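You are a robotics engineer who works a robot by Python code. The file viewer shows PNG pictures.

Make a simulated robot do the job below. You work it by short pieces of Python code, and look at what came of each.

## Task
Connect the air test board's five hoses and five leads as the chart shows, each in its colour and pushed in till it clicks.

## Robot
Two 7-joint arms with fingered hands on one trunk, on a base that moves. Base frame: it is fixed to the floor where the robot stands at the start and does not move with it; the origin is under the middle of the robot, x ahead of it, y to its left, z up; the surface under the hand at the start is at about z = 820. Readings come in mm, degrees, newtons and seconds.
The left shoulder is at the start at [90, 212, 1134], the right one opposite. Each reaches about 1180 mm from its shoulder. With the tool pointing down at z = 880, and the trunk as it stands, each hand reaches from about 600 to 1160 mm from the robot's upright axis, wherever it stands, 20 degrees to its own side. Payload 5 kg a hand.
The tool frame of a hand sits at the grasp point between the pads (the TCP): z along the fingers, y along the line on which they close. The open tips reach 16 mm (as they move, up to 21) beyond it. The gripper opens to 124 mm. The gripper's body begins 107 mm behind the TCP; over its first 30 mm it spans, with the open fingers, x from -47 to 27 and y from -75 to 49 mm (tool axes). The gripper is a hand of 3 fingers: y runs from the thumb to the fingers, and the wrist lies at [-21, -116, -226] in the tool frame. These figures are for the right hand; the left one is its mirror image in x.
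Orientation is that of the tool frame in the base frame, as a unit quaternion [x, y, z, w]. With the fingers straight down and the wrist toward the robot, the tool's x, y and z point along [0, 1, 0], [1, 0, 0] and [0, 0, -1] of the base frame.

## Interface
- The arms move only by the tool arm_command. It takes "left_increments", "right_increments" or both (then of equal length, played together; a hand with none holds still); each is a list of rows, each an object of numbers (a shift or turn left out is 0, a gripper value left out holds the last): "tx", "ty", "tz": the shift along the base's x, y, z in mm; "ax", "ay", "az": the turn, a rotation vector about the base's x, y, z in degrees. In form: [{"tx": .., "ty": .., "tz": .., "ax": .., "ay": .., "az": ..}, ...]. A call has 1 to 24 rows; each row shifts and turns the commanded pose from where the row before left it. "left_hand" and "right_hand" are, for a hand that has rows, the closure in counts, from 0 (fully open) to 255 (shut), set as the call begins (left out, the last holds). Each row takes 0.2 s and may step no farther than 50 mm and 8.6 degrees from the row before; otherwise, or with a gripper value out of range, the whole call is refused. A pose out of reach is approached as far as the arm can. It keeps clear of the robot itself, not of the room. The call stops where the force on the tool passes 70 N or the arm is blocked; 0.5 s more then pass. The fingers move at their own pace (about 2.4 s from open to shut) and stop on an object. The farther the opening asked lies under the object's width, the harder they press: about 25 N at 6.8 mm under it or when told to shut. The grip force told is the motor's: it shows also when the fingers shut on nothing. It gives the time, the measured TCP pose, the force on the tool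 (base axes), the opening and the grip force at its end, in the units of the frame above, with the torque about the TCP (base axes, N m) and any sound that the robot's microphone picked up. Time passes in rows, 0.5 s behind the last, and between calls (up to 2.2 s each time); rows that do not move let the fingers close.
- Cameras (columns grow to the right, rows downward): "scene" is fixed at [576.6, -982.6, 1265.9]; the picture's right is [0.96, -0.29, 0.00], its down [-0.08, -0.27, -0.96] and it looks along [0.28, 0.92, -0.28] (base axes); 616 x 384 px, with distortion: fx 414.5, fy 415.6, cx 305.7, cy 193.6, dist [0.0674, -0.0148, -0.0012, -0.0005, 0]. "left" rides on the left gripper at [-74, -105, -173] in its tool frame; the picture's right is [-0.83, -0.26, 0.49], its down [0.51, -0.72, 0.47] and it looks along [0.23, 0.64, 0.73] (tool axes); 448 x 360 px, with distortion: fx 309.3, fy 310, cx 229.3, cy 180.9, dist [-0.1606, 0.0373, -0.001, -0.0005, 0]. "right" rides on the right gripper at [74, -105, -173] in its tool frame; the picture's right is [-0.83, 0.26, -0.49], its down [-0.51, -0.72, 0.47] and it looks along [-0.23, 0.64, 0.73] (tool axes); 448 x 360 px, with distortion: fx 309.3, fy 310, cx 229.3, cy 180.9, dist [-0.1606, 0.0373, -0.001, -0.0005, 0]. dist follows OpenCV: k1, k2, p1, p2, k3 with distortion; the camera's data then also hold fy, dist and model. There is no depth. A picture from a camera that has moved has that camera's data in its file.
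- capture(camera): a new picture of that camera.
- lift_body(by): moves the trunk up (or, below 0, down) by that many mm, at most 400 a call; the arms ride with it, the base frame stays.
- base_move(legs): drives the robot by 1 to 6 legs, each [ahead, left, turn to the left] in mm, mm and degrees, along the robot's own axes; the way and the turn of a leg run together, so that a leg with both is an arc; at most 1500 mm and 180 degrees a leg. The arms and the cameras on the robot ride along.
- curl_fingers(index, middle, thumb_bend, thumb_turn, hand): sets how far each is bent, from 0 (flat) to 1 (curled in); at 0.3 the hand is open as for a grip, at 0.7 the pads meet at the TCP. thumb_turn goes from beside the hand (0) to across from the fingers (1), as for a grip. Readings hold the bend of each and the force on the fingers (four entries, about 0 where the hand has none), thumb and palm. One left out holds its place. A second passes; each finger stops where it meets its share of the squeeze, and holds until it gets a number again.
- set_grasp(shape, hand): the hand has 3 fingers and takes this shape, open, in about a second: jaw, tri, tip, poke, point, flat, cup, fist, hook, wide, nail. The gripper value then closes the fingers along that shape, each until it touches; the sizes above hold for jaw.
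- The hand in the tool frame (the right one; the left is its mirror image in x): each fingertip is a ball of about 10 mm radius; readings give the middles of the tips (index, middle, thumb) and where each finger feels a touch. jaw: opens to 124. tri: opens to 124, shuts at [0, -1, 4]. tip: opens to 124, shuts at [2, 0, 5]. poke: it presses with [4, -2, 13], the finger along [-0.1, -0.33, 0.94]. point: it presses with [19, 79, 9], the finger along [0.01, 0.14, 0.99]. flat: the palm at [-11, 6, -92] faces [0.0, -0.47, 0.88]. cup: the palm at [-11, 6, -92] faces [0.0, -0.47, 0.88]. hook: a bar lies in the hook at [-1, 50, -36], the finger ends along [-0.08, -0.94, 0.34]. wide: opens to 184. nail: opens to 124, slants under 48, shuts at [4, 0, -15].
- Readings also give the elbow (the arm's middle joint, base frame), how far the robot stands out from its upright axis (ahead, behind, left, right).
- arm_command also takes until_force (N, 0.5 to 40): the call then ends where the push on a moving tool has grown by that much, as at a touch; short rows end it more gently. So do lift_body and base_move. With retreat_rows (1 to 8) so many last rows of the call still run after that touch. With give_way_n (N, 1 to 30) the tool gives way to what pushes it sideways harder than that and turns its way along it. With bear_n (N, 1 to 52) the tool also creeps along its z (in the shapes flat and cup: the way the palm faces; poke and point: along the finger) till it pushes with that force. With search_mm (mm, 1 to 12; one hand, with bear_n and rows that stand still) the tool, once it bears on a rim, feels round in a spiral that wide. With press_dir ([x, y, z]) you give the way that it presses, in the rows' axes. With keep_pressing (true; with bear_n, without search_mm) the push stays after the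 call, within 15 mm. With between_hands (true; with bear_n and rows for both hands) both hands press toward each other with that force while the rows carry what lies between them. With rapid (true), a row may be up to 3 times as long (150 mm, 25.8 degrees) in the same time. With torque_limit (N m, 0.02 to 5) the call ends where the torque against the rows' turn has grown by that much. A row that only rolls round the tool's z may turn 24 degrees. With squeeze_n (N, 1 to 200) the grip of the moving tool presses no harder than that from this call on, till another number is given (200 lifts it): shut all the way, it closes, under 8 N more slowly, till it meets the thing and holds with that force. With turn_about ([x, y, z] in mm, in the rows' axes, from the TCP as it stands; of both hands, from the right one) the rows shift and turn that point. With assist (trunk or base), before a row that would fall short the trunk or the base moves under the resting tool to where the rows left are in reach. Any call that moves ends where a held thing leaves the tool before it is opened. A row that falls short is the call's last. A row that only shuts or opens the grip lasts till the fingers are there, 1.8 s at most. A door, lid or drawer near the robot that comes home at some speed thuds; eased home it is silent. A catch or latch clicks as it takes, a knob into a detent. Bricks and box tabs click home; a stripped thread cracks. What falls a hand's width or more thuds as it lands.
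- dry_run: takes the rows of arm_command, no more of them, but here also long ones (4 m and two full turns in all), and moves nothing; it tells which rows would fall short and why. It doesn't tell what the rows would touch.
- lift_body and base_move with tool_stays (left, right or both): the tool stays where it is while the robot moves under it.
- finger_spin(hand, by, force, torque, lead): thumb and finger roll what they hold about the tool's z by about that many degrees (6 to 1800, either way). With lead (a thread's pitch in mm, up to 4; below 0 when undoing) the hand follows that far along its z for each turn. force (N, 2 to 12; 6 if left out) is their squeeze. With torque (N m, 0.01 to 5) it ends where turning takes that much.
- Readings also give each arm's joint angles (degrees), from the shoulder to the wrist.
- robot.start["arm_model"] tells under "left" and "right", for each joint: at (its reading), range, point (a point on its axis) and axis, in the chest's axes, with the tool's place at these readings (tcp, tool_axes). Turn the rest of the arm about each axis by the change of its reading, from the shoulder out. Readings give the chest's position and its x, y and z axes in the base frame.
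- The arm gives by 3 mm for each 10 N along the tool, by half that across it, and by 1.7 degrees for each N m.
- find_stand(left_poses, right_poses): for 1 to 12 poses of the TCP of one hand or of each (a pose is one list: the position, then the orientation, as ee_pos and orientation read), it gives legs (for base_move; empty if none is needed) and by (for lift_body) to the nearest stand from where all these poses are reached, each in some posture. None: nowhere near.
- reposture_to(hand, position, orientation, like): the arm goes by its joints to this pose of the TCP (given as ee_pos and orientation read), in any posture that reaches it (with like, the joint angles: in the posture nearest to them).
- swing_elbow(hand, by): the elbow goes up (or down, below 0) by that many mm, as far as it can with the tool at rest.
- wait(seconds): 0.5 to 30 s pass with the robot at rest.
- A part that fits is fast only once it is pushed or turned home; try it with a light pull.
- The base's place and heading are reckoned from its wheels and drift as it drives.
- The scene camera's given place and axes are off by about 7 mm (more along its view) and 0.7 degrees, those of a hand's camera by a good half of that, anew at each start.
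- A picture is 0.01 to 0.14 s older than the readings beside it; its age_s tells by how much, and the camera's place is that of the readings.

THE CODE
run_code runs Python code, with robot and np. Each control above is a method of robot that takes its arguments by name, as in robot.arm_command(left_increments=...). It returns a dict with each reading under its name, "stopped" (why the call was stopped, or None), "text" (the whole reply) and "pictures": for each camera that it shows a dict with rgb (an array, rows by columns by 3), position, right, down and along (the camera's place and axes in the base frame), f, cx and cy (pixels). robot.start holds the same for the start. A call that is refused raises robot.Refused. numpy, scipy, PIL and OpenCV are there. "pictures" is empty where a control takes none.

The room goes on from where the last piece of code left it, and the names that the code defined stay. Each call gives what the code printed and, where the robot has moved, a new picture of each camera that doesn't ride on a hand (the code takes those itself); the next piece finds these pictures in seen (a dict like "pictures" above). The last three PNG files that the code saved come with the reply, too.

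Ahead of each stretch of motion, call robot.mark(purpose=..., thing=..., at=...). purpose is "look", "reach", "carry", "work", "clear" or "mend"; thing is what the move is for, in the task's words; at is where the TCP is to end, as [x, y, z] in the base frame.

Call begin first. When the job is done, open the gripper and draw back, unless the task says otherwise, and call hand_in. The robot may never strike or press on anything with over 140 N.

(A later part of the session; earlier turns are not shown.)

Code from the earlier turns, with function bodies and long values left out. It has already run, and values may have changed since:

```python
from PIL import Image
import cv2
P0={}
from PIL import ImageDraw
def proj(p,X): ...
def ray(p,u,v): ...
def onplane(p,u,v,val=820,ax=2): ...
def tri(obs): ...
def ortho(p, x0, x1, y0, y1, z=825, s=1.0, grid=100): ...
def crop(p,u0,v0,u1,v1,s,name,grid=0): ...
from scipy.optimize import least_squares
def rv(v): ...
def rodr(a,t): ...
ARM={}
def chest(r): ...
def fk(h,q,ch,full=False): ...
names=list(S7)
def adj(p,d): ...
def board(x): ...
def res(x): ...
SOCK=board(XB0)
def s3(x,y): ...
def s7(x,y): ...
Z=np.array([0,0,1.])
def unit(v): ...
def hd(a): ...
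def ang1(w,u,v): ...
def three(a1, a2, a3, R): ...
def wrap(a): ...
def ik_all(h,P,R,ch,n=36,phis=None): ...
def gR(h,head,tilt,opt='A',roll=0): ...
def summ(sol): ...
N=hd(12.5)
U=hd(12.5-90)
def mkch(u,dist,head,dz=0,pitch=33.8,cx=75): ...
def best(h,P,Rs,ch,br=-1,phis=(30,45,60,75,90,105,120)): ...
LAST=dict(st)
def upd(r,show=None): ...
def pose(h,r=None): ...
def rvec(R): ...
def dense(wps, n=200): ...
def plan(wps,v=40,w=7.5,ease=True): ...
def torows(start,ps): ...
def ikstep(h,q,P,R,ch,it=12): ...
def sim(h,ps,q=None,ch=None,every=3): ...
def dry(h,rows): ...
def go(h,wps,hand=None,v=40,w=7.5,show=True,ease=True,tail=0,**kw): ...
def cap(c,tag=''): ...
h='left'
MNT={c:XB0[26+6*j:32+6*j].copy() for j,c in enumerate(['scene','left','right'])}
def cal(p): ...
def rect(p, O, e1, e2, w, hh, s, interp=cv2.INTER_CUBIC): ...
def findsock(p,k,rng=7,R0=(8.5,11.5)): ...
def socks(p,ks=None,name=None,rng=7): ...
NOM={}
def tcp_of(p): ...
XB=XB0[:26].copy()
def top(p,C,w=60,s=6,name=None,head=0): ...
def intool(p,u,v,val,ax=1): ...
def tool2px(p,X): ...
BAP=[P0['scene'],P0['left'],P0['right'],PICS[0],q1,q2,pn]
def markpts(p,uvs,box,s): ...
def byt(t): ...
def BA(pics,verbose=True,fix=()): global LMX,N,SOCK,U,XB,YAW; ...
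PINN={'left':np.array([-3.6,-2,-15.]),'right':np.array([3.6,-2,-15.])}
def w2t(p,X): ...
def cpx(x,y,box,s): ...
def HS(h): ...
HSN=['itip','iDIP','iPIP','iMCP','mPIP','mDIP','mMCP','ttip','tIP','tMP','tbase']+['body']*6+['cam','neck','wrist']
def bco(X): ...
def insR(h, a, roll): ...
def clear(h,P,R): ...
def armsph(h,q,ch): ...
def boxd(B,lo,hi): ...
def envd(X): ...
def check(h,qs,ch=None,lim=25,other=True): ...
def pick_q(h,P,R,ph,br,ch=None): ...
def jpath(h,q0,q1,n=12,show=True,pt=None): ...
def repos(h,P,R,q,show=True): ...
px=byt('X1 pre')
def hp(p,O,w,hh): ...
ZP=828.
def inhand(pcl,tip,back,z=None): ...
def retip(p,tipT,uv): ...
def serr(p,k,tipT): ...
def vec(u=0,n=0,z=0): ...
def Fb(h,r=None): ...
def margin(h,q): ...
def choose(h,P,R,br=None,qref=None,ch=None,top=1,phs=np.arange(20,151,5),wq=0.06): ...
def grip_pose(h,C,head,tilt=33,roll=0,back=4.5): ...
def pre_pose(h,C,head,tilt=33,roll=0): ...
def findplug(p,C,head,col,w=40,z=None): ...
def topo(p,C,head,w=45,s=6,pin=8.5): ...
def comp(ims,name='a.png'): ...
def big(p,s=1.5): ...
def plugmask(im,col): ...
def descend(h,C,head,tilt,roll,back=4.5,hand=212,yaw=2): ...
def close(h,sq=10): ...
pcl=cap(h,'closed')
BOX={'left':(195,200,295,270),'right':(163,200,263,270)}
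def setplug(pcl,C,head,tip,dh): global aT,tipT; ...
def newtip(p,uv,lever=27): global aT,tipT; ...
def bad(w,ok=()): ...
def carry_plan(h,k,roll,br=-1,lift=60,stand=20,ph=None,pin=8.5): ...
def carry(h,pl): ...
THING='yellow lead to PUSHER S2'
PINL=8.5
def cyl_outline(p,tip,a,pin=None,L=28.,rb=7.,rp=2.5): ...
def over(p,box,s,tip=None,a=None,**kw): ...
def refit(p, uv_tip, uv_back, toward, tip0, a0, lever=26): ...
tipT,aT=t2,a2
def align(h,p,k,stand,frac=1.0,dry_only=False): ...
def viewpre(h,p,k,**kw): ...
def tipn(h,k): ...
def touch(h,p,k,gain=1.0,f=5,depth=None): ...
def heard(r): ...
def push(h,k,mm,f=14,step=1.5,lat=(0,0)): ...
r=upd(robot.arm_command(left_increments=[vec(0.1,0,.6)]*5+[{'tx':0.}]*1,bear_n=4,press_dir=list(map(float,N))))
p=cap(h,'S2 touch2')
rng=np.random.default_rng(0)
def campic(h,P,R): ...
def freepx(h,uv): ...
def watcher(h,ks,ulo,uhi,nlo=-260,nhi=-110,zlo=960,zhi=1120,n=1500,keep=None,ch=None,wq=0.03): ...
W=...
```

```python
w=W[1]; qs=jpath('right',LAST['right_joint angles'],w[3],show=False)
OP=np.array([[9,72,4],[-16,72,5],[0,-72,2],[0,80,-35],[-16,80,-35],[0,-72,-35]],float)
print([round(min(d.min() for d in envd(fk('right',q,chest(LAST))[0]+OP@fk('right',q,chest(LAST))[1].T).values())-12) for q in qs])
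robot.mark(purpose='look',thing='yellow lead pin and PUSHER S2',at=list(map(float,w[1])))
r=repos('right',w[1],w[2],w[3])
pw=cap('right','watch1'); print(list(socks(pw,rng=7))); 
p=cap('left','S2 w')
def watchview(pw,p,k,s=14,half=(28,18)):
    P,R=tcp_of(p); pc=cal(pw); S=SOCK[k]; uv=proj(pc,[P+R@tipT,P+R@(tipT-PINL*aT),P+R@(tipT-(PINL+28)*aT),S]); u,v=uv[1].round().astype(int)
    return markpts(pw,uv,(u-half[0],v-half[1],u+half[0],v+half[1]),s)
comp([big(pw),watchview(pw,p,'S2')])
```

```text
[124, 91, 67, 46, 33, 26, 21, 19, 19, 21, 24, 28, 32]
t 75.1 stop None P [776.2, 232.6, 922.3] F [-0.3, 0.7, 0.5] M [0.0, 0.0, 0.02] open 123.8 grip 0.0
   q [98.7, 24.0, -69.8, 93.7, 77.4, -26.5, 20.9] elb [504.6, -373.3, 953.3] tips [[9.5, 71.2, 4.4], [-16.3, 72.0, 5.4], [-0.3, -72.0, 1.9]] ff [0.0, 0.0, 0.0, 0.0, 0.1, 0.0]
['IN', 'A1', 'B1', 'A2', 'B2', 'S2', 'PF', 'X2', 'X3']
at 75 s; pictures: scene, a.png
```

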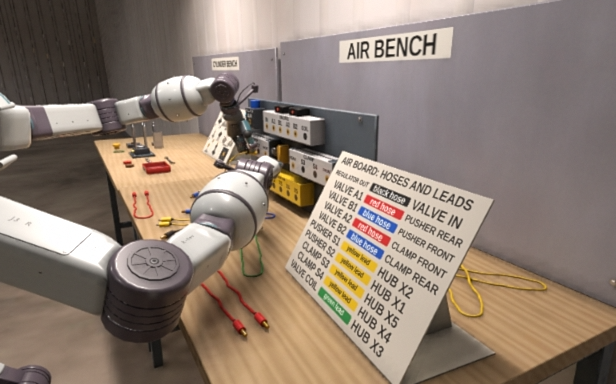

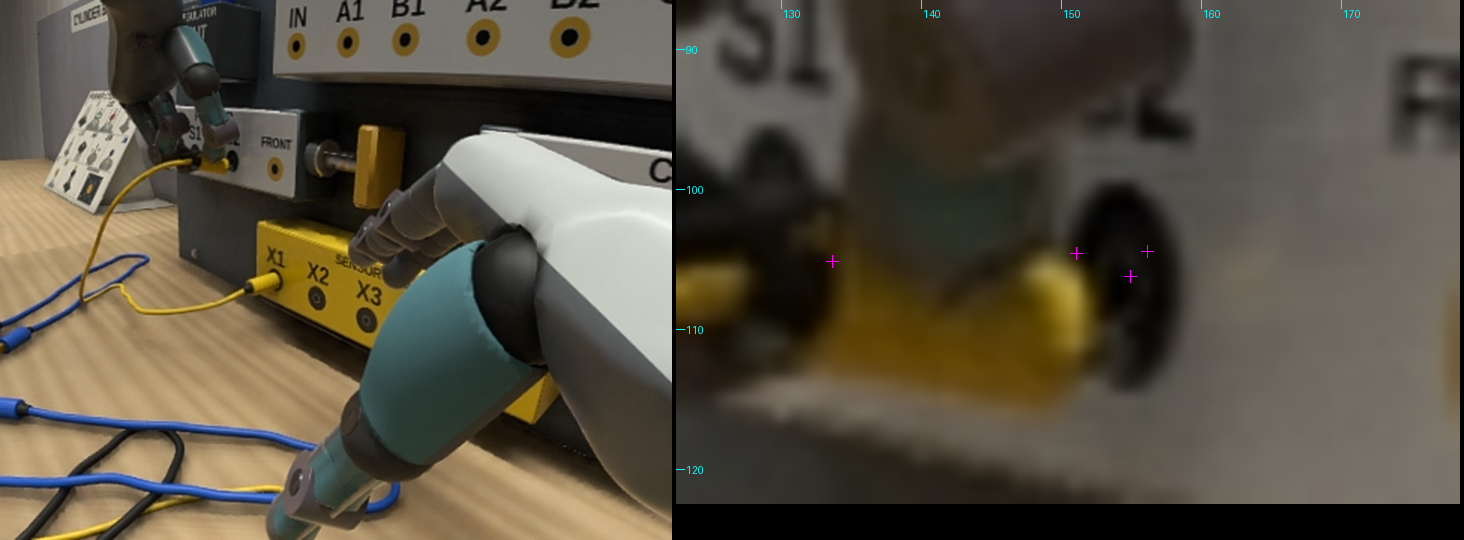

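```python
for k in('S2','X1'): pw['so'].pop(k,None)
ps2=byt('S2 pre'); ps2['so'].pop('S1',None)
BAP+= [pw,ps2]; BA(BAP)
def refine(p,sp=.7,sr=.1):
    so=p.get('so',{}); p['dd']=np.zeros(6)
    if not so: return
    def res(d): return np.r_[((proj(adj(p,MNT[p['cam']]+d),[SOCK[k] for k in so])-np.array(list(so.values())))/.25).ravel(),d/np.array([sp]*3+[sr]*3)]
    p['dd']=least_squares(res,np.zeros(6),loss='soft_l1').x
refine(pw); print(pw['dd'].round(2))
def twoview(p,tip,back,pw,wf,wb):
    global tipT,aT
    c1=cal(p); c2=cal(pw); n1=unit(np.cross(ray(c1,*tip),ray(c1,*back))); n2=unit(np.cross(ray(c2,*wf),ray(c2,*wb)))
    a=unit(np.cross(n1,n2)); a*=np.sign(a@N); d=ray(c1,*tip); T=c1['position']+d*((c2['position']-c1['position'])@n2)/(d@n2)
    P,R=tcp_of(p); tipT=R.T@(T-P); aT=R.T@a; print('tipT',tipT.round(1),'aT',aT.round(3),'axis',(a@np.c_[U,N,Z]).round(3),'pinch',(tipT-26*aT).round(1))
def watchview(pw,p,k,s=14,half=(26,15),rp=2.5):
    P,R=tcp_of(p); pc=cal(pw); T=P+R@tipT; a=R@aT; u,v=proj(pc,[T-(PINL+8)*a])[0].round().astype(int); box=(u-half[0],v-half[1],u+half[0],v+half[1])
    im=crop(pw,*box,s,'tmp.jpg',5); d=ImageDraw.Draw(im); e1=unit(np.cross(a,Z)); e2=np.cross(a,e1); th=np.linspace(0,2*np.pi,24)
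    ring=lambda c,r,e1=e1,e2=e2: c+r*(np.cos(th)[:,None]*e1+np.sin(th)[:,None]*e2)
    for pts,col in((ring(T-PINL*a,7),(255,0,255)),(ring(T-(PINL+28)*a,7),(255,0,255)),([T],(255,0,255)),(ring(SOCK[k],10.3,U,Z),(0,255,0)),([SOCK[k]],(0,255,0))):
        for u,v in proj(pc,pts): x=(u-box[0]+.5)*s;y=(v-box[1]+.5)*s; d.ellipse([x-1.2,y-1.2,x+1.2,y+1.2],fill=col)
    return np.array(im)
def view2(h,p,pw,k):
    box=(198,205,288,255) if h=='left' else (170,205,260,255)
    a=over(p,box,8,rp=2.5 if PINL<10 else 3.5); u,v=proj(cal(p),[SOCK[k]])[0]; cv2.drawMarker(a,(int((u-box[0]+.5)*8),int((v-box[1]+.5)*8)),(0,255,0),cv2.MARKER_CROSS,12,1)
    comp([a,watchview(pw,p,k)]); P,R=tcp_of(p)
    print('err u,n,z',serr(p,k,tipT).round(1),'axis',((R@aT)@np.c_[U,N,Z]).round(2))
twoview(p,(265.3,224.3),(210.7,239.8),pw,(150.2,110.0),(132.8,108.2)); view2(h,p,pw,'S2')
```

```text
cost 25.3 n 265 board [ 868.59  334.23   12.7   882.32  982.08 1081.78] sd [0.46 0.51 0.1  0.88 0.84 0.81]
{'OUT': -249.5, 'IN': -94.9, 'A1': -40.1, 'B1': 9.8, 'A2': 64.7, 'B2': 114.6, 'COIL': 174.7, 'PR': -314.1, 'S1': -249.4, 'S2': -179.7, 'PF': -114.8, 'CR': 94.8, 'S3': 159.9, 'S4': 230.0, 'CF': 294.9, 'X1': -109.9, 'X2': -54.9, 'X3': -0.0, 'X4': 55.0, 'X5': 109.9}
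[[-3.08  3.74 -0.99 -0.06  0.66 -0.4 ]
 [-2.96  3.62  5.99  0.31  0.24 -0.15]
 [ 0.96  2.3  -4.14 -0.13 -0.02  0.44]]
sd [[3.   2.76 4.11 0.12 0.13 0.17]
 [0.42 0.53 0.79 0.06 0.08 0.09]
 [0.96 1.09 0.77 0.11 0.11 0.09]]
pic [[-0.    0.   -0.   -0.    0.   -0.  ]
 [ 0.02  0.24  0.02  0.05 -0.02  0.04]
 [-0.11  0.23  0.09  0.02  0.01  0.03]
 [-0.1  -0.45 -0.52  0.02  0.05 -0.03]
 [-0.1  -0.76  0.23 -0.05  0.03 -0.02]
 [ 0.21  0.23  0.19  0.03 -0.04 -0.01]
 [-0.14  0.26  0.02  0.03  0.04  0.07]
 [-0.02  0.27  0.44 -0.02  0.   -0.01]
 [ 0.16 -0.12 -0.16 -0.03 -0.01  0.01]
 [-0.13 -0.21 -0.26 -0.06 -0.   -0.07]]
{'Y1b': [661.5, 418.8, 830.4], 'Ga': [743.3, 135.4, 828.6], 'B1b': [604.2, 557.1, 827.6]}
tips [[1.0, 1.2], [0.8, -1.0], [0.0, 1.0], [-0.9, 1.6], [0.7, 1.5]]
[ 0.18 -0.13 -0.16 -0.03 -0.01  0.01]
tipT [-25.8  -1.9   2.8] aT [-0.9   -0.001  0.435] axis [ 0.064  0.991 -0.121] pinch [-2.4 -1.9 -8.5]
err u,n,z [ 1.6  0.6 -5. ] axis [ 0.06  0.99 -0.12]
at 75 s; pictures: a.png
```

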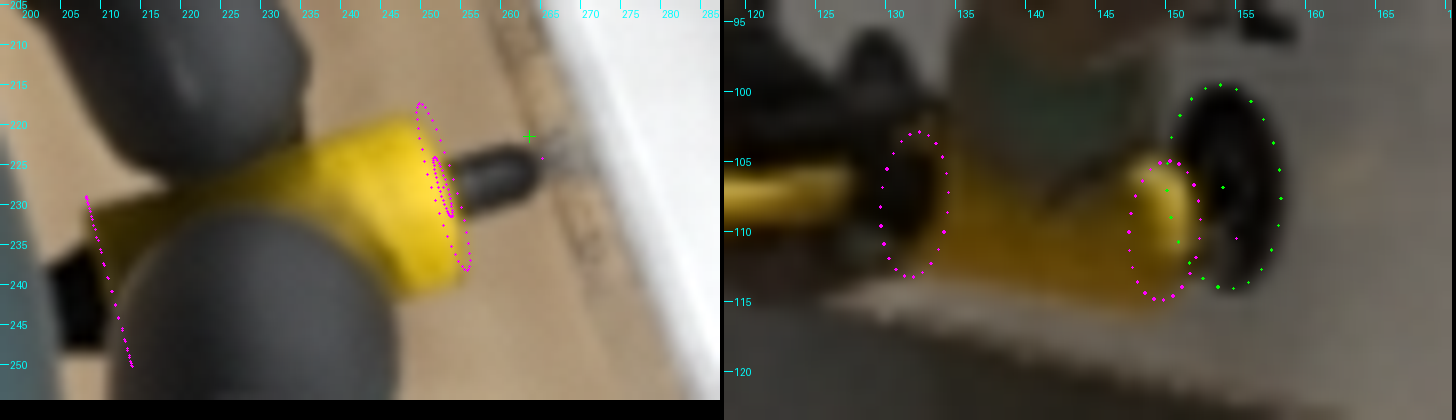

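```python
UU={'OUT':-250,'IN':-95,'A1':-40,'B1':10,'A2':65,'B2':115,'COIL':175,'PR':-315,'S1':-250,'S2':-180,'PF':-115,'CR':95,'S3':160,'S4':230,'CF':295,'X1':-110,'X2':-55,'X3':0,'X4':55,'X5':110}
XB[6:26]=[UU[k] for k in names]; XB[3:6]=882.05+np.array([0,100,200]); SOCK=board(XB); refine(pw)
twoview(p,(265.3,224.8),(210.7,239.8),pw,(150.2,110.3),(132.8,108.2))
def align(h,p,k,stand,frac=1.0,dry_only=False,off=0):
    P,R=tcp_of(p); e=serr(p,k,tipT); a=R@aT; ax=np.cross(a,N); w=unit(ax)*np.arcsin(np.linalg.norm(ax))*frac
    R2=rv(w)@R; T=P+R@tipT-e[0]*U-(e[1]+stand)*N-e[2]*Z; P2=T-R2@tipT
    ps=plan([(P,R)]+([(P-off*N,R)] if off else [])+[(P2,R2)],v=6,w=4); qq=sim(h,ps+[(P2+(stand+PINL+4)*N,R2)],every=0); print('turn',np.degrees(w).round(1),'q',qq[-1].round(),'m',round(margin(h,qq[-1])),{k_:v for k_,v in check(h,qq[-1:],lim=3).items()})
    if dry_only: return
    r=upd(robot.arm_command(**{h+'_increments':torows((P,R),ps)+[{'tx':0.}]*2})); print(r['stopped'],Fb(h),r[h+'_grip_force'],r[h+'_joint angles'])
    p=cap(h,k+' al'); return p
robot.mark(purpose='mend',thing=THING,at=list(map(float,pose(h)[0]+9*N+4*Z)))
p=align(h,p,'S2',4,off=4); pw2=cap('right','w'); pw2['dd']=pw['dd']; view2(h,p,pw2,'S2')
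```

```text
tipT [-25.6  -2.    3.3] aT [-0.893 -0.001  0.45 ] axis [ 0.07   0.988 -0.137] pinch [-2.3 -2.  -8.4]
turn [ 1.7 -7.7  4.1] q [113.  66. -68.  97.  62. -95. 142.] m 20 {}
None [-0.2  0.3 -0.2] 11.3 [112.7, 67.6, -67.9, 99.5, 62.2, -96.2, 143.1]
err u,n,z [ 0.1 -3.9  0.9] axis [ 0.  1. -0.]
at 76 s; pictures: scene, a.png
```

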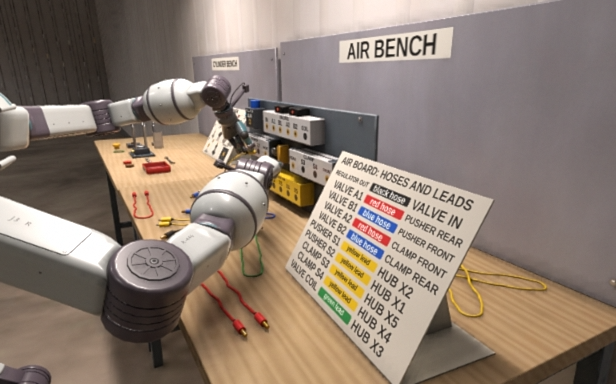

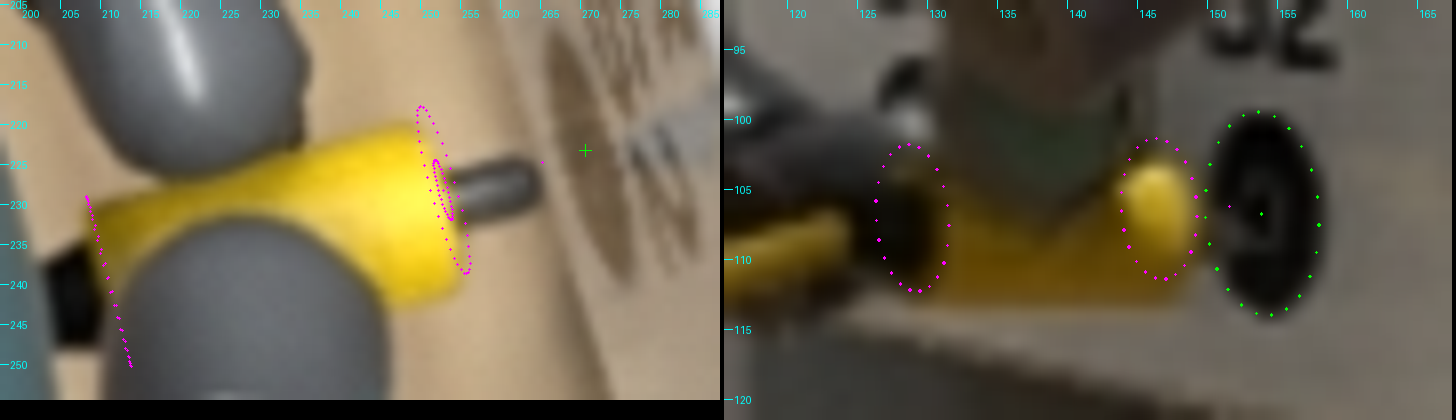

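```python
twoview(p,(264.9,227.0),(210.7,239.7),pw2,(146.3,108.2),(128.9,108.2)); print(serr(p,'S2',tipT))
r=touch(h,p,'S2',1.0)
p=cap(h,'S2 touch'); pw2=cap('right','w'); pw2['dd']=pw['dd']; view2(h,p,pw2,'S2')
```

```text
tipT [-24.1  -1.8   5.8] aT [-0.873 -0.019  0.488] axis [ 0.038  0.999 -0.034] pinch [-1.4 -1.3 -6.9]
[ 1.09716242 -4.07190503 -1.76758902]
touch stopped in row 10 (l [-0.2  4.4 -0.1] [-0.7 -3.  -1.1] grip 23.3 []
err u,n,z [ 0.1  2.9 -1.4] axis [ 0.04  1.   -0.03]
at 79 s; pictures: scene, a.png
```

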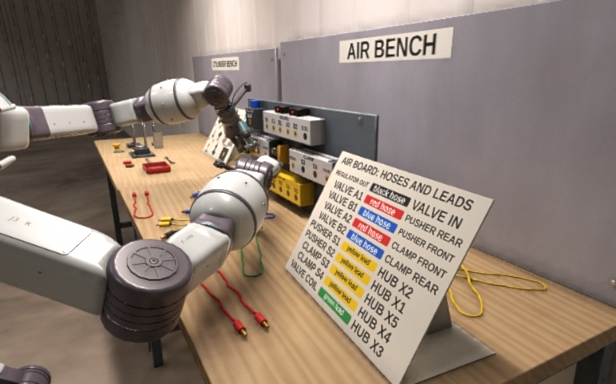

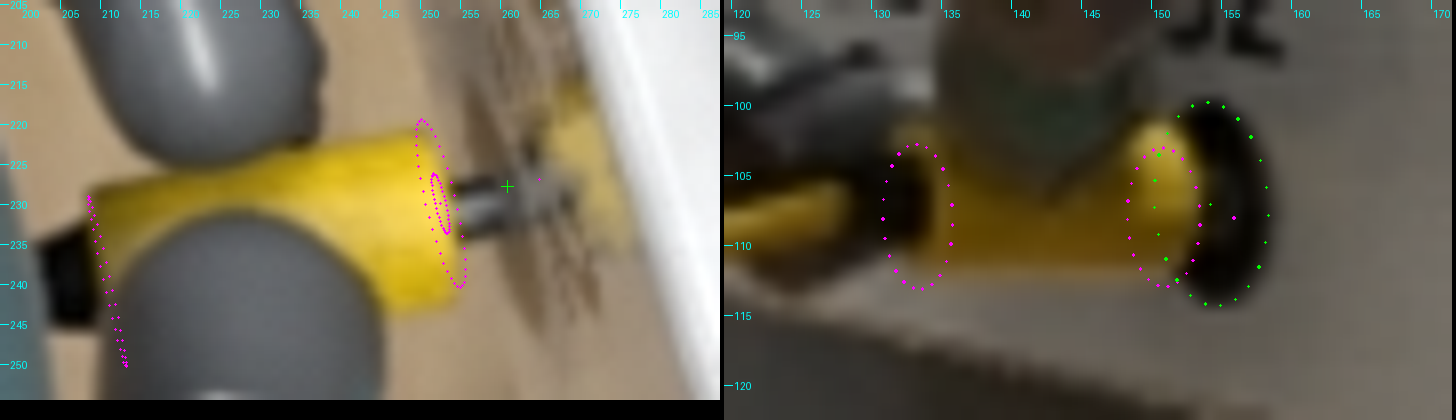

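```python
r=push(h,'S2',11,f=14,lat=(2,-.5))
p=cap(h,'S2 push'); pw2=cap('right','w'); pw2['dd']=pw['dd']; view2(h,p,pw2,'S2')
```

```text
push None [ 1.5 13.5  0.1] [-1.5 -8.3 -1.9] grip 24.5 ['heard: snap']
err u,n,z [ 1.5 11.8 -1.3] axis [ 0.04  1.   -0.03]
at 81 s; pictures: scene, a.png
```

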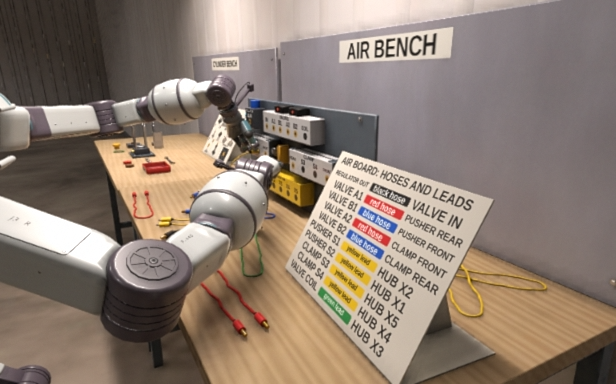

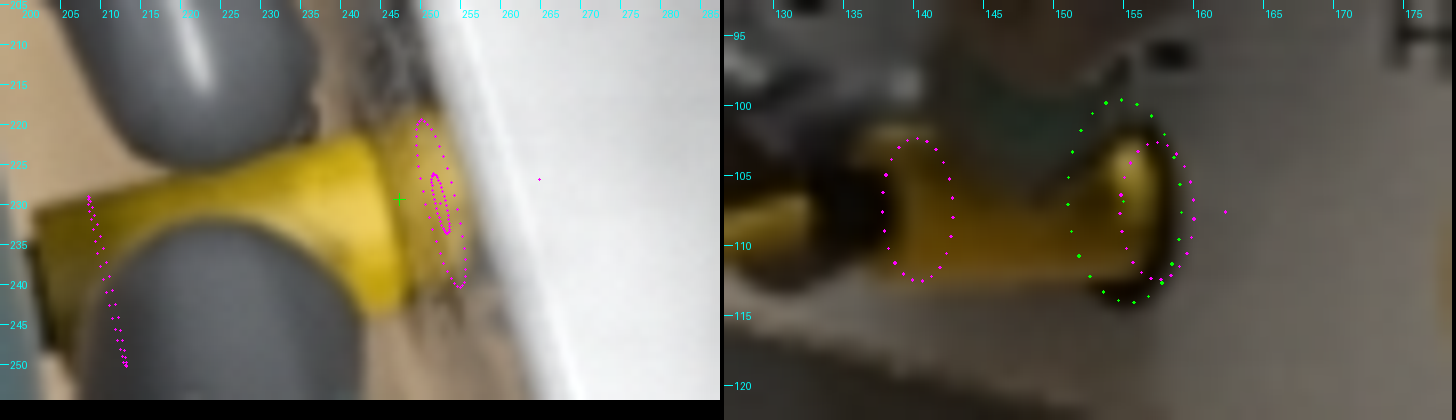

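```python
def finish(h,k,back=25,upw=45,hand=208,extra=15):
    F=Fb(h); d=(-F[1]+3.0)/2.2
    r=upd(robot.arm_command(**{h+'_increments':[vec(F[0]/6,-d/2,F[2]/6)]*2+[{'tx':0.}]*2})); F=Fb(h); print('pull',F,tipn(h,k),heard(r))
    if heard(r) or F[1]<0.5: print('pull test unclear'); return False
    P,R=pose(h); robot.mark(purpose='clear',thing=THING,at=list(map(float,P-upw*R[:,2]-back*N+extra*Z)))
    r=upd(robot.arm_command(**{h+'_increments':[vec(0,F[1]/2.5,0),{'tx':0.}],h+'_hand':hand})); 
    up=-R[:,2]; P,R=pose(h)
    r=go(h,[(P+12*up-5*N,R),(P+upw*up-back*N+extra*Z,R)],v=25); return True
finish(h,'S2')
p=cap(h,'S2 off'); pw2=cap('right','w'); pw2['dd']=pw['dd']
def cropat(p,X,half,s): u,v=proj(cal(p),[X])[0].round().astype(int); return np.array(crop(p,u-half[0],v-half[1],u+half[0],v+half[1],s,'tmp.jpg'))
comp([big(p,1.2),big(pw2,1.2),np.vstack([cropat(pw2,SOCK[k]-15*N,(22,13),8) for k in('S2','X1')])])
Image.fromarray(ortho(cal(seen['scene'] if False else cap('scene')),330,900,50,800,z=828,s=1.3)).save('b.png')
```

```text
pull [ 0.   0.6 -1.3] [ 1.3 11.2 -0.7] []
t 84.6 stop None P [768.1, 512.7, 1028.1] F [0.7, 0.5, -1.0] M [0.01, 0.0, 0.0] open 22.8 grip 0.0
   q [114.4, 70.6, -63.8, 103.0, 64.8, -101.3, 141.6] elb [279.5, 650.7, 1118.9] tips [[-5.4, 21.2, -13.9], [13.6, -3.8, -57.5], [-3.0, -22.6, -16.9]] ff [0.0, 0.0, 0.1, 0.1, 0.0, 0.1]
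    ["left joints allow a turn about the tool's z of: [110.0, -40.0]"]
at 85 s; pictures: scene, a.png, b.png
```

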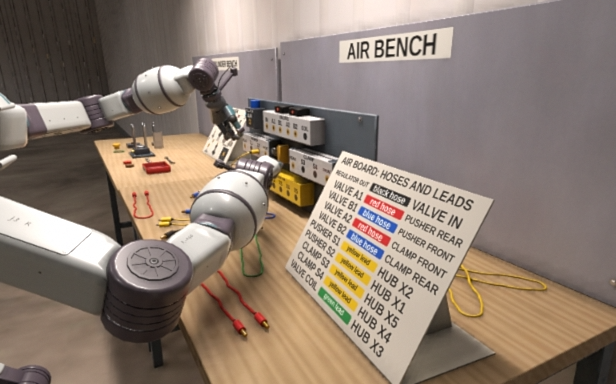

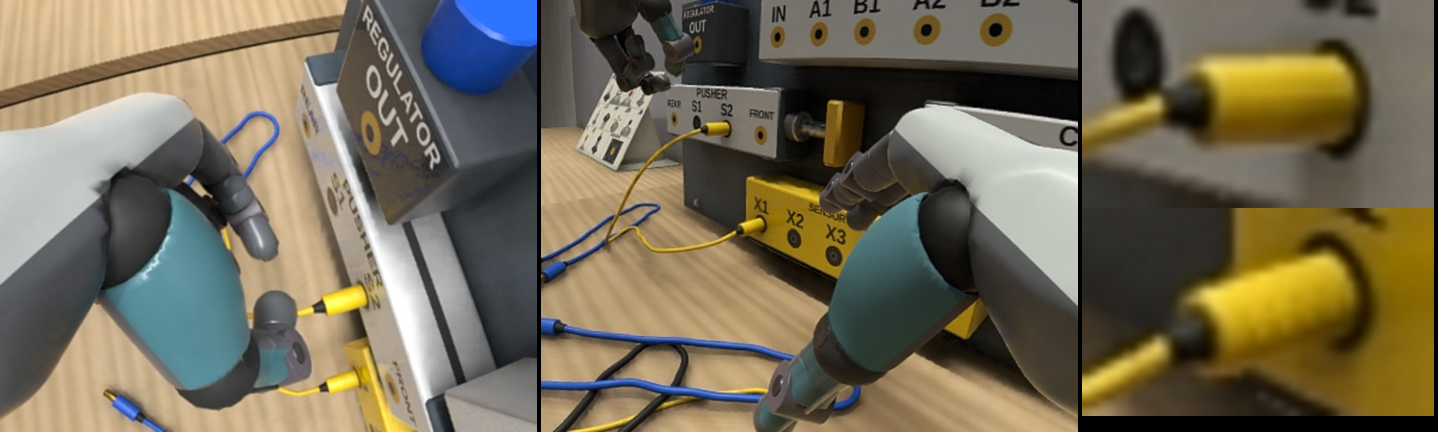

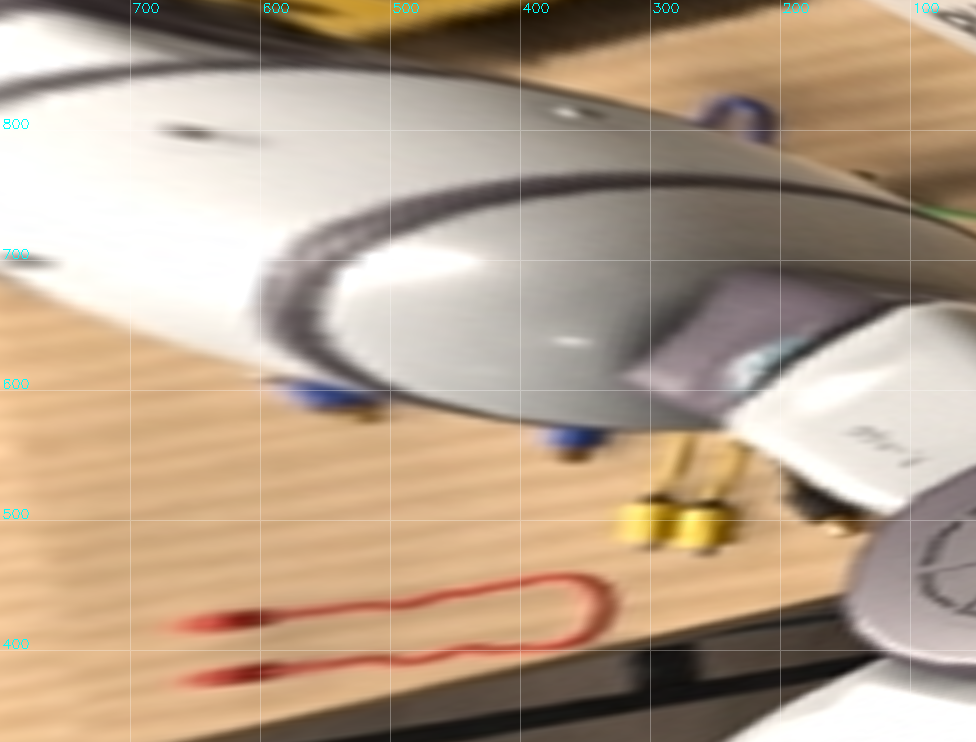

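```python
sc=cap('scene'); print(onplane(cal(sc),*s7(385,903),828),onplane(cal(sc),*s7(380,938),828))
C=np.array([496,260,ZP]); head=172
for br in(-1,1):
    P,R=pre_pose(h,C,head,31,-6); q1=choose(h,P,R,br,top=3,wq=0.03)
    print(check(h,jpath(h,LAST['left_joint angles'],q1),lim=40))
    G,Rg=grip_pose(h,C,head,31,-6); qq=sim(h,[(G+20*Z,Rg),(G,Rg)],q1,every=1)
```

```text
[495.46166757 304.17020363 828.        ] [494.69034101 258.59617342 828.        ]
  ph 90 [115.  62. -87. 106. 127. -88. -43.] m 27 clear 163 elb [ 347.  616. 1096.]
  ph 95 [123.  61. -98. 106. 130. -85. -46.] m 30 clear 163 elb [ 350.  615. 1125.]
  ph 100 [ 131.   61. -108.  106.  133.  -82.  -48.] m 31 clear 162 elb [ 354.  612. 1155.]
pinch path [[763, 516, 1042], [751, 476, 1014], [734, 439, 989], [713, 405, 968], [688, 376, 952], [663, 352, 939], [639, 333, 929], [616, 317, 921], [596, 303, 914], [579, 291, 907], [564, 280, 900], [552, 267, 893], [542, 254, 886]]
{}
0 [496. 260. 836.] [112.  65. -89. 112. 124. -84. -44.] m 31 elb [ 318.  632. 1087.] wr [ 642.  336. 1030.]
1 [496. 260. 816.] [111.  65. -90. 111. 123. -83. -45.] m 32 elb [ 319.  631. 1081.] wr [ 642.  336. 1010.]
  ph 105 [ 138.   59. -117.  106.  -44.   79.  129.] m 30 clear 162 elb [ 359.  606. 1184.]
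  ph 100 [ 131.   61. -108.  106.  -47.   82.  132.] m 33 clear 162 elb [ 354.  612. 1155.]
  ph 95 [123.  61. -98. 106. -50.  85. 134.] m 30 clear 163 elb [ 350.  615. 1125.]
pinch path [[763, 516, 1042], [825, 497, 1064], [874, 464, 1094], [904, 416, 1125], [915, 356, 1150], [904, 289, 1161], [874, 223, 1153], [827, 167, 1125], [768, 131, 1080], [704, 121, 1024], [641, 140, 967], [586, 186, 917], [542, 254, 886]]
{('board', 'itip'): (-37, 2), ('board', 'iDIP'): (-33, 2), ('board', 'iPIP'): (-39, 2), ('board', 'iMCP'): (-17, 2), ('board', 'mPIP'): (-38, 2), ('board', 'mDIP'): (-39, 3), ('board', 'ttip'): (-37, 3), ('board', 'tIP'): (-35, 3), ('board', 'tMP'): (-3, 3), ('board', 'body'): (-20, 4), ('board', 'mMCP'): (-29, 3), ('board', 'tbase'): (5, 3), ('otherarm', 'mDIP'): (23, 9), ('otherarm', 'ttip'): (19, 9), ('otherarm', 'tIP'): (32, 8), ('otherarm', 'itip'): (4, 9), ('otherarm', 'iDIP'): (2, 9), ('otherarm', 'iPIP'): (-7, 10), ('otherarm', 'mPIP'): (3, 9), ('otherarm', 'iMCP'): (22, 10), ('otherarm', 'mMCP'): (35, 10), ('otherarm', 'body'): (35, 10)}
0 [496. 260. 836.] [ 137.   63. -119.  112.  -47.   75.  129.] m 28 elb [ 335.  623. 1170.] wr [ 642.  336. 1030.]
1 [496. 260. 816.] [ 135.   62. -120.  111.  -48.   74.  128.] m 27 elb [ 340.  621. 1164.] wr [ 642.  336. 1010.]
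at 85 s; pictures: none, as the robot has not moved
```

```python
def reach(h,C,head,col,tilt=31,roll=-6,ph=None,br=-1,via=None,force=False,ok=()):
    P,R=pre_pose(h,C,head,tilt,roll); q1=choose(h,P,R,br,wq=0.03) if ph is None else pick_q(h,P,R,ph,br)
    w=check(h,jpath(h,LAST[h+'_joint angles'],q1),lim=30); print(q1.round(),w)
    if bad(w,ok) and not force: print('NOT RUN'); return None,C,head
    robot.mark(purpose='reach',thing=THING,at=list(map(float,grip_pose(h,C,head,tilt,roll)[0])))
    r=repos(h,P,R,q1); p=cap(h,'pre'); f=findplug(p,C,head,col); print(f)
    if f: C,head=f[0],f[1]
    comp([big(p,1.3),topo(p,C,head,w=58,s=4,pin=PINL)]); return p,C,head
THING='second yellow lead'; PINL=8.5
p,C,head=reach(h,np.array([495,259,ZP]),172,'y',ph=90)
```

```text
pinch path [[763, 516, 1042], [751, 476, 1014], [734, 439, 989], [712, 405, 968], [688, 376, 952], [663, 352, 939], [638, 332, 929], [616, 316, 921], [595, 302, 914], [578, 291, 907], [563, 279, 900], [551, 267, 893], [541, 253, 886]]
[115.  62. -87. 107. 127. -88. -43.] {}
t 89.7 stop None P [537.8, 252.1, 871.5] F [1.4, 0.2, 0.3] M [-0.01, 0.01, -0.01] open 22.8 grip 0.0
   q [117.1, 61.7, -89.4, 106.7, 127.4, -87.2, -43.4] elb [349.2, 620.0, 1101.0] tips [[-5.4, 21.2, -13.9], [13.6, -3.8, -57.5], [-3.0, -22.6, -16.9]] ff [0.1, 0.0, 0.0, 0.1, 0.0, 0.1]
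(array([495.56168511, 257.92237541, 828.        ]), np.float64(174.37545068612846), np.float64(31.445167391961824), np.float64(16.785909739678235))
at 90 s; pictures: scene, a.png
```

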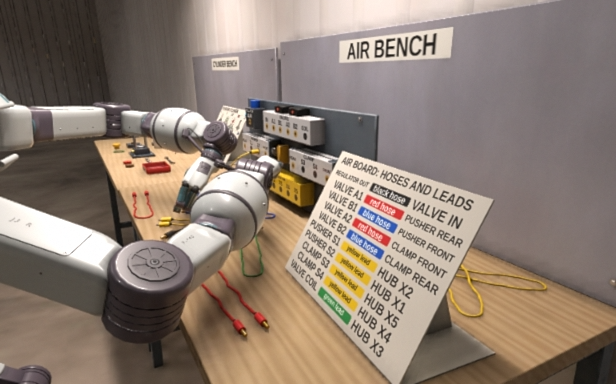

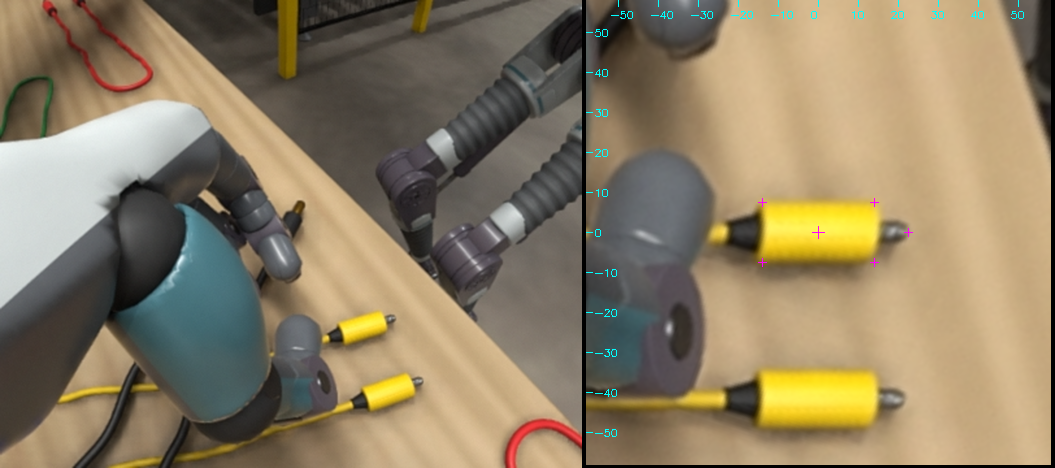

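```python
def grab(h,C,head,tilt=31,roll=-7,back=4.5,hand=214):
    global pcl
    G=descend(h,C,head,tilt,roll,back,hand); dz=pose(h)[0][2]-G[2]; pd=cap(h,'down')
    if dz>4.5: print('too high, not closed'); comp([topo(pd,C,head,w=45,s=7,pin=PINL),big(pd,1.3)]); return None
    r=close(h,12); pcl=cap(h,'closed'); a=topo(pcl,C,head,w=35,s=7,pin=PINL)
    robot.mark(purpose='carry',thing=THING,at=list(map(float,pose(h)[0]+90*Z)))
    r=upd(robot.arm_command(**{h+'_increments':[{'tz':4.},{'tz':7.},{'tz':8.},{'tz':8.}]},squeeze_n=25),h)
    p=cap(h,'lifted'); comp([a,np.vstack([crop(pcl,*BOX[h],5,'tmp.jpg',10),crop(p,*BOX[h],5,'tmp.jpg',10)])]); return p
BOX={'left':(195,207,295,256),'right':(163,207,263,256)}
p=grab(h,C,head,31,-7.5)
```

```text
t 92.0 stop None P [495.4, 259.2, 819.9] F [0.2, -1.1, 4.0] M [0.15, -0.07, -0.03] open 20.1 grip 0.1
   q [112.3, 66.3, -90.3, 112.8, 122.4, -80.9, -40.9] elb [311.2, 636.4, 1085.4] tips [[-5.4, 19.9, -13.7], [12.0, -3.8, -57.0], [-2.6, -21.2, -16.9]] ff [0.1, 0.0, 0.0, 0.1, 3.6, 0.1]
    ["left joints allow a turn about the tool's z of: [80.0, -210.0]"]
   above aim [-0.   1.3  3.7]
t 94.3 stop None P [495.4, 259.4, 819.5] F [0.6, -0.6, 4.8] M [0.14, -0.05, -0.04] open 5.9 grip 11.7
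   q [112.3, 66.3, -90.3, 112.9, 122.2, -80.9, -40.8] elb [308.8, 638.8, 1083.4] tips [[-5.7, 12.0, -13.3], [11.7, -4.3, -69.8], [-4.9, -16.4, -16.9]] ff [10.7, 0.1, 0.1, 0.0, 14.4, 0.1]
    ["left joints allow a turn about the tool's z of: [80.0, -210.0]"]
t 95.6 stop None P [493.2, 259.7, 844.7] F [0.4, -0.3, -0.3] M [0.02, 0.01, 0.0] open 5.0 grip 10.9
   q [113.3, 66.9, -88.7, 113.6, 123.7, -82.6, -39.6] elb [304.3, 637.3, 1093.9] tips [[-5.7, 12.0, -13.3], [12.1, -1.8, -72.0], [-4.6, -16.2, -16.5]] ff [11.9, 0.0, 0.1, 0.0, 11.1, 0.0]
    ["left joints allow a turn about the tool's z of: [90.0, -210.0]"]
at 96 s; pictures: scene, a.png
```

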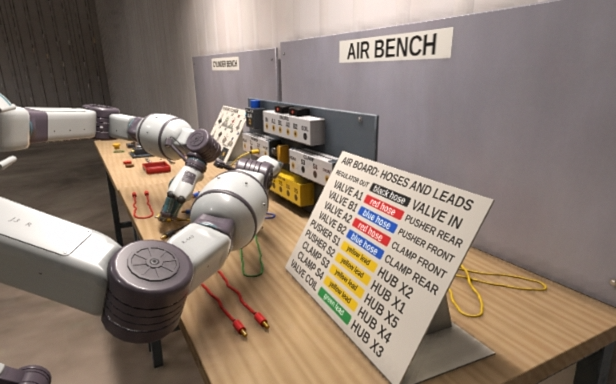

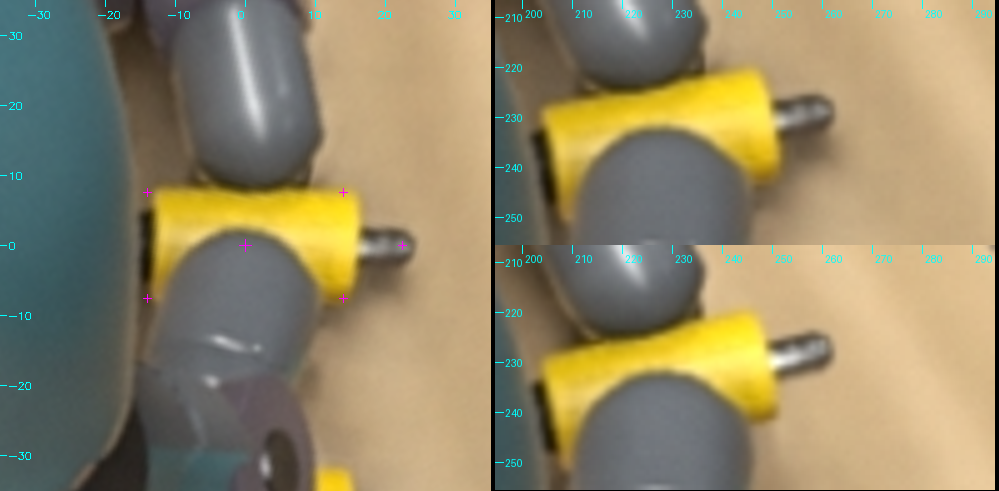

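```python
DONE=['X1','S2']
_envd=envd
def envd(X):
    D=_envd(X); B=bco(X)
    for k in DONE:
        s=bco(SOCK[k])[0]; n=np.clip(B[:,1],-30,0); D['p'+k]=np.linalg.norm(B-np.c_[np.full(len(B),s[0]),n,np.full(len(B),s[2])],axis=1)-7
        cab=np.array([[s[0],-30-t,s[2]-0.012*t*t] for t in np.arange(0,41,5)]); D['c'+k]=np.linalg.norm(B[:,None]-cab[None],axis=2).min(1)-3
    return D
setplug(pcl,C,head,(24.2,0.0),-1.0)
def yfix(p,uv_tip,uv_back,y=-2.2,lever=24):
    # plug kept in the pinch plane: both ends from their rays; small yaw as at closing
    global tipT,aT
    s=aT[1]; T=intool(p,*uv_tip,y+s*lever); B=intool(p,*uv_back,y+s*(lever-PINL-28)); tipT,aT=T,unit(T-B); print('tipT',tipT.round(1),'aT',aT.round(3),'len',np.linalg.norm(T-B).round(1))
newtip(p,(262.0,227.2))
def rolltab(h,k,rolls,chs,pin=8.5):
    for roll in rolls:
        R=insR(h,aT,roll); P=SOCK[k]+(pin+4)*N-R@tipT; X,r_=HS(h); r_=r_.copy(); r_[-3]=20; D=envd(P+X@R.T)
        g={kk:(int((d-r_).min()),HSN[np.argmin(d-r_)]) for kk,d in D.items() if kk[0] in'pc' and kk[:5]!='chart' and (d-r_).min()<15}
        o=[]
        for ch in chs:
            for br in(-1,1):
                b=best(h,P,[R],ch,br,phis=np.arange(30,131,10)); o.append(f"{b[2]:.0f}@{b[0]}" if b else '-')
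            o.append('|')
        print(k,'roll',roll,g,' '.join(o))
c0=chest(LAST); chs=[c0,(np.array([45,0,1295.]),rodr(np.array([0,1.,0]),np.radians(20))),(np.array([10,0,1370.]),rodr(np.array([0,1.,0]),np.radians(5)))]
rolltab(h,'X2',[-15,-8,0,8,15],chs); rolltab(h,'S1',[-25,-10,0],chs)
```

```text
tipT [-22.8  -2.7   3.5] aT [-0.855 -0.048  0.516] px [[262.1 227.9]]
X2 roll -15 {'pX1': (0, 'mPIP'), 'cX1': (0, 'mPIP')} 13@80 26@110 | 19@70 34@100 | 26@60 34@110 |
X2 roll -8 {'pX1': (1, 'mPIP'), 'cX1': (3, 'mPIP')} 11@90 26@110 | 15@70 31@110 | 22@60 34@110 |
X2 roll 0 {'pX1': (5, 'mPIP'), 'cX1': (8, 'mPIP')} 8@100 19@110 | 13@80 27@110 | 21@30 31@110 |
X2 roll 8 {'pX1': (10, 'mPIP'), 'cX1': (13, 'mPIP')} 7@100 17@120 | 12@90 20@110 | 20@30 26@110 |
X2 roll 15 {} 7@110 13@120 | 10@100 20@120 | 19@30 23@120 |
S1 roll -25 {} 27@90 37@100 | 29@80 42@100 | 35@70 43@100 |
S1 roll -10 {} 24@100 29@110 | 24@80 34@100 | 29@80 31@110 |
S1 roll 0 {} 21@100 27@110 | 23@90 27@100 | 25@80 29@110 |
at 96 s; pictures: none, as the robot has not moved
```

```python
THING='second yellow lead to HUB X2'
robot.mark(purpose='carry',thing=THING,at=list(map(float,SOCK['X2']-20*N)))
r=upd(robot.lift_body(by=200,tool_stays='both'),'left'); upd(r,'right'); print(r['chest position'],r['chest axes'],r['trunk travel left (down, up)'],r['robot x, y, heading'])
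for hh in ARM: print(fk(hh,r[hh+'_joint angles'],chest(r))[0].round(1))
rolltab(h,'X2',[-8,0,5,10],[chest(LAST)])
```

```text
t 99.2 stop None P [491.8, 259.4, 841.8] F [-0.1, -0.4, 0.4] M [0.01, 0.04, 0.0] open 5.3 grip 11.3
   q [88.6, 55.5, -102.3, 94.7, 120.5, -70.8, -55.6] elb [319.8, 585.9, 1236.3] tips [[-5.7, 12.0, -13.3], [12.1, -1.8, -72.0], [-4.6, -16.2, -16.5]] ff [11.8, 0.0, 0.1, 0.0, 10.7, 0.0]
t 99.2 stop None P [775.1, 231.8, 920.6] F [-0.7, 0.1, -0.8] M [0.01, -0.02, -0.02] open 123.8 grip 0.2
   q [68.0, 15.9, -66.5, 71.5, 105.4, -23.6, -25.3] elb [412.6, -309.6, 1056.4] tips [[9.5, 71.2, 4.4], [-16.3, 72.0, 5.4], [-0.3, -72.0, 1.9]] ff [0.0, 0.0, 0.1, 0.1, 0.0, 0.1]
[18.9, -0.0, 1340.1] [[0.9597, 0.0, -0.281], [0.0, 1.0, 0.0], [0.281, 0.0, 0.9597]] [-522.0, 42.0] [-2.0, -1.6, -0.2]
[491.4 259.2 842.1]
[776.6 231.8 921.4]
X2 roll -8 {'pX1': (1, 'mPIP'), 'cX1': (3, 'mPIP')} 21@70 33@110 |
X2 roll 0 {'pX1': (5, 'mPIP'), 'cX1': (8, 'mPIP')} 17@80 30@110 |
X2 roll 5 {'pX1': (8, 'mPIP'), 'cX1': (11, 'mPIP')} 16@30 26@110 |
X2 roll 10 {'pX1': (12, 'mPIP')} 16@30 23@110 |
at 99 s; pictures: scene
```

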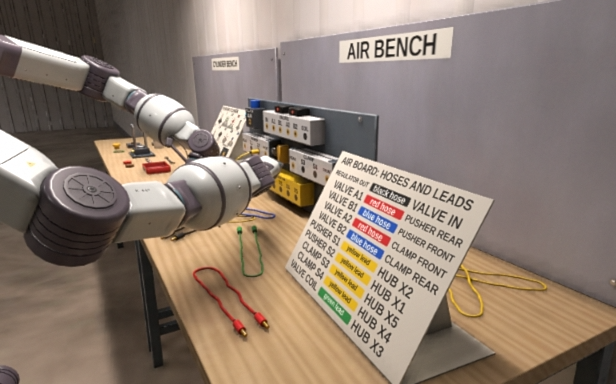

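```python
YP={'left':-1.9,'right':-1.9}
def yfix(p,uv_tip,uv_back,y=None):
    global tipT,aT
    y=YP[p['cam']] if y is None else y
    T=intool(p,*uv_tip,y); B=intool(p,*uv_back,y); tipT,aT=T,unit(T-B); print('tipT',tipT.round(1),'aT',aT.round(3),'tilt',np.degrees(np.arcsin(aT[2])).round(1),'len',np.linalg.norm(T-B).round(1))
yfix(px,(263.6,227.5),(207.3,238.6)); yfix(byt('S2 pre'),(266.6,220.2),(211,240.3))
p=cap(h,'lifted'); yfix(p,(262.0,227.2),(205.8,239.3))
pl=carry_plan(h,'X2',3,lift=90,ph=70); print(pl['q'].round())
comp([over(p,(198,205,288,255),8)])
```

```text
tipT [-23.3  -1.9   5.4] aT [-0.821  0.     0.572] tilt 34.9 len 38.0
tipT [-28.5  -1.9  -0.8] aT [-0.951  0.     0.308] tilt 17.9 len 37.9
tipT [-22.7  -1.9   4. ] aT [-0.839  0.     0.544] tilt 32.9 len 37.7
pinch path [[496, 259, 947], [511, 267, 932], [528, 272, 918], [550, 276, 903], [575, 278, 888], [604, 281, 874], [636, 286, 862], [670, 293, 853], [706, 303, 849], [740, 317, 850], [770, 335, 857], [795, 355, 870], [811, 377, 888]]
 path {('table', 'iDIP'): (9, 7), ('table', 'iPIP'): (17, 6), ('table', 'itip'): (13, 8), ('table', 'mPIP'): (24, 7), ('table', 'ttip'): (21, 9), ('otherarm', 'cam'): (-8, 9), ('pX1', 'iPIP'): (21, 11), ('cX1', 'iPIP'): (19, 11), ('cX1', 'mPIP'): (18, 12), ('pX1', 'iDIP'): (13, 12), ('cX1', 'iDIP'): (13, 12)} | in: m 17 {('pX1', 'iDIP'): (7, 1), ('board', 'itip'): (2, 1), ('board', 'iDIP'): (4, 1), ('board', 'ttip'): (4, 1), ('board', 'tIP'): (8, 1), ('pX1', 'mPIP'): (6, 1), ('cX1', 'mPIP'): (8, 1)}
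[  66.   39.  -63.   85.   11. -101.  150.]
at 99 s; pictures: a.png
```

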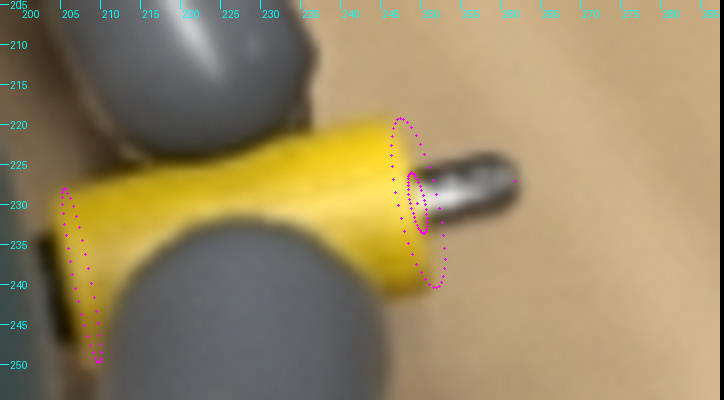

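```python
def arc(h,P1,R1,turn,via,n=8,P0R0=None,s0=0.08,s1=0.92):
    # pinch point along a smooth curve through via (Bezier control points); yaw by 'turn' degrees (sign picks the way round)
    P0_,R0_=P0R0 or pose(h); c=[P0_+R0_@PINN[h]]+[np.array(v,float) for v in via]+[P1+R1@PINN[h]]
    Rz=rodr(Z,np.radians(turn)); w=np.radians(rvec(R0_.T@Rz.T@R1)); out=[]
    for t in np.linspace(0,1,41)[1:]:
        b=[x.copy() for x in c]
        while len(b)>1: b=[x+(y-x)*t for x,y in zip(b[:-1],b[1:])]
        s=np.clip((t-s0)/(s1-s0),0,1); R=rodr(Z,np.radians(turn*s))@R0_@rv(w*s); out.append((b[0]-R@PINN[h],R))
    return out
def yawto(h,R1,R0=None):
    R0=pose(h)[1] if R0 is None else R0; f=lambda R: np.degrees(np.arctan2(R[1,1],R[0,1])); return wrap(f(R1)-f(R0))
def trial(h,wps,v=40,w=8,lim=25,every=6):
    ps=plan([pose(h)]+wps,v,w); qs=sim(h,ps,every=every); m=min(margin(h,q) for q in qs); wv=check(h,qs,lim=lim); print('rows',len(ps),'min margin',round(m),wv); return ps,qs,wv
R=insR(h,aT,3); P=SOCK['X2']-18*N-R@tipT
t=yawto(h,R); t=t+360 if t<0 else t; print(t)
P0_=pose(h)[0]
wps=arc(h,P,R,t,[P0_+[0,10,170],SOCK['X2']-230*N-90*U+110*Z,SOCK['X2']-120*N+30*Z])
ps,qs,wv=trial(h,wps)
```

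```text
196.586532632978
0 [492. 262. 863.] [  90.   57. -102.   96.  121.  -72.  -55.] m 43 elb [ 317.  592. 1245.] wr [ 633.  344. 1058.]
6 [532. 303. 941.] [ 93.  73. -99. 103. 126. -53. -30.] m 38 elb [ 209.  658. 1288.] wr [ 576.  466. 1131.]
12 [605. 346. 950.] [  97.   81. -105.  111.   95.  -24.   27.] m 33 elb [ 146.  678. 1308.] wr [ 509.  491. 1135.]
18 [691. 370. 926.] [ 87.  73. -98. 115.  22. -48. 127.] m 29 elb [ 199.  660. 1274.] wr [ 513.  396. 1106.]
24 [772. 377. 892.] [ 84.  51. -93.  99.  25. -90. 158.] m 14 elb [ 340.  562. 1207.] wr [ 629.  258. 1065.]
27 [818. 382. 873.] [ 83.  42. -90.  84.  29. -96. 163.] m 9 elb [ 389.  502. 1184.] wr [ 708.  229. 1045.]
rows 28 min margin 8 {('pX1', 'iDIP'): (12, 27), ('cX1', 'iDIP'): (13, 27), ('cX1', 'mPIP'): (17, 27)}
at 99 s; pictures: none, as the robot has not moved
```

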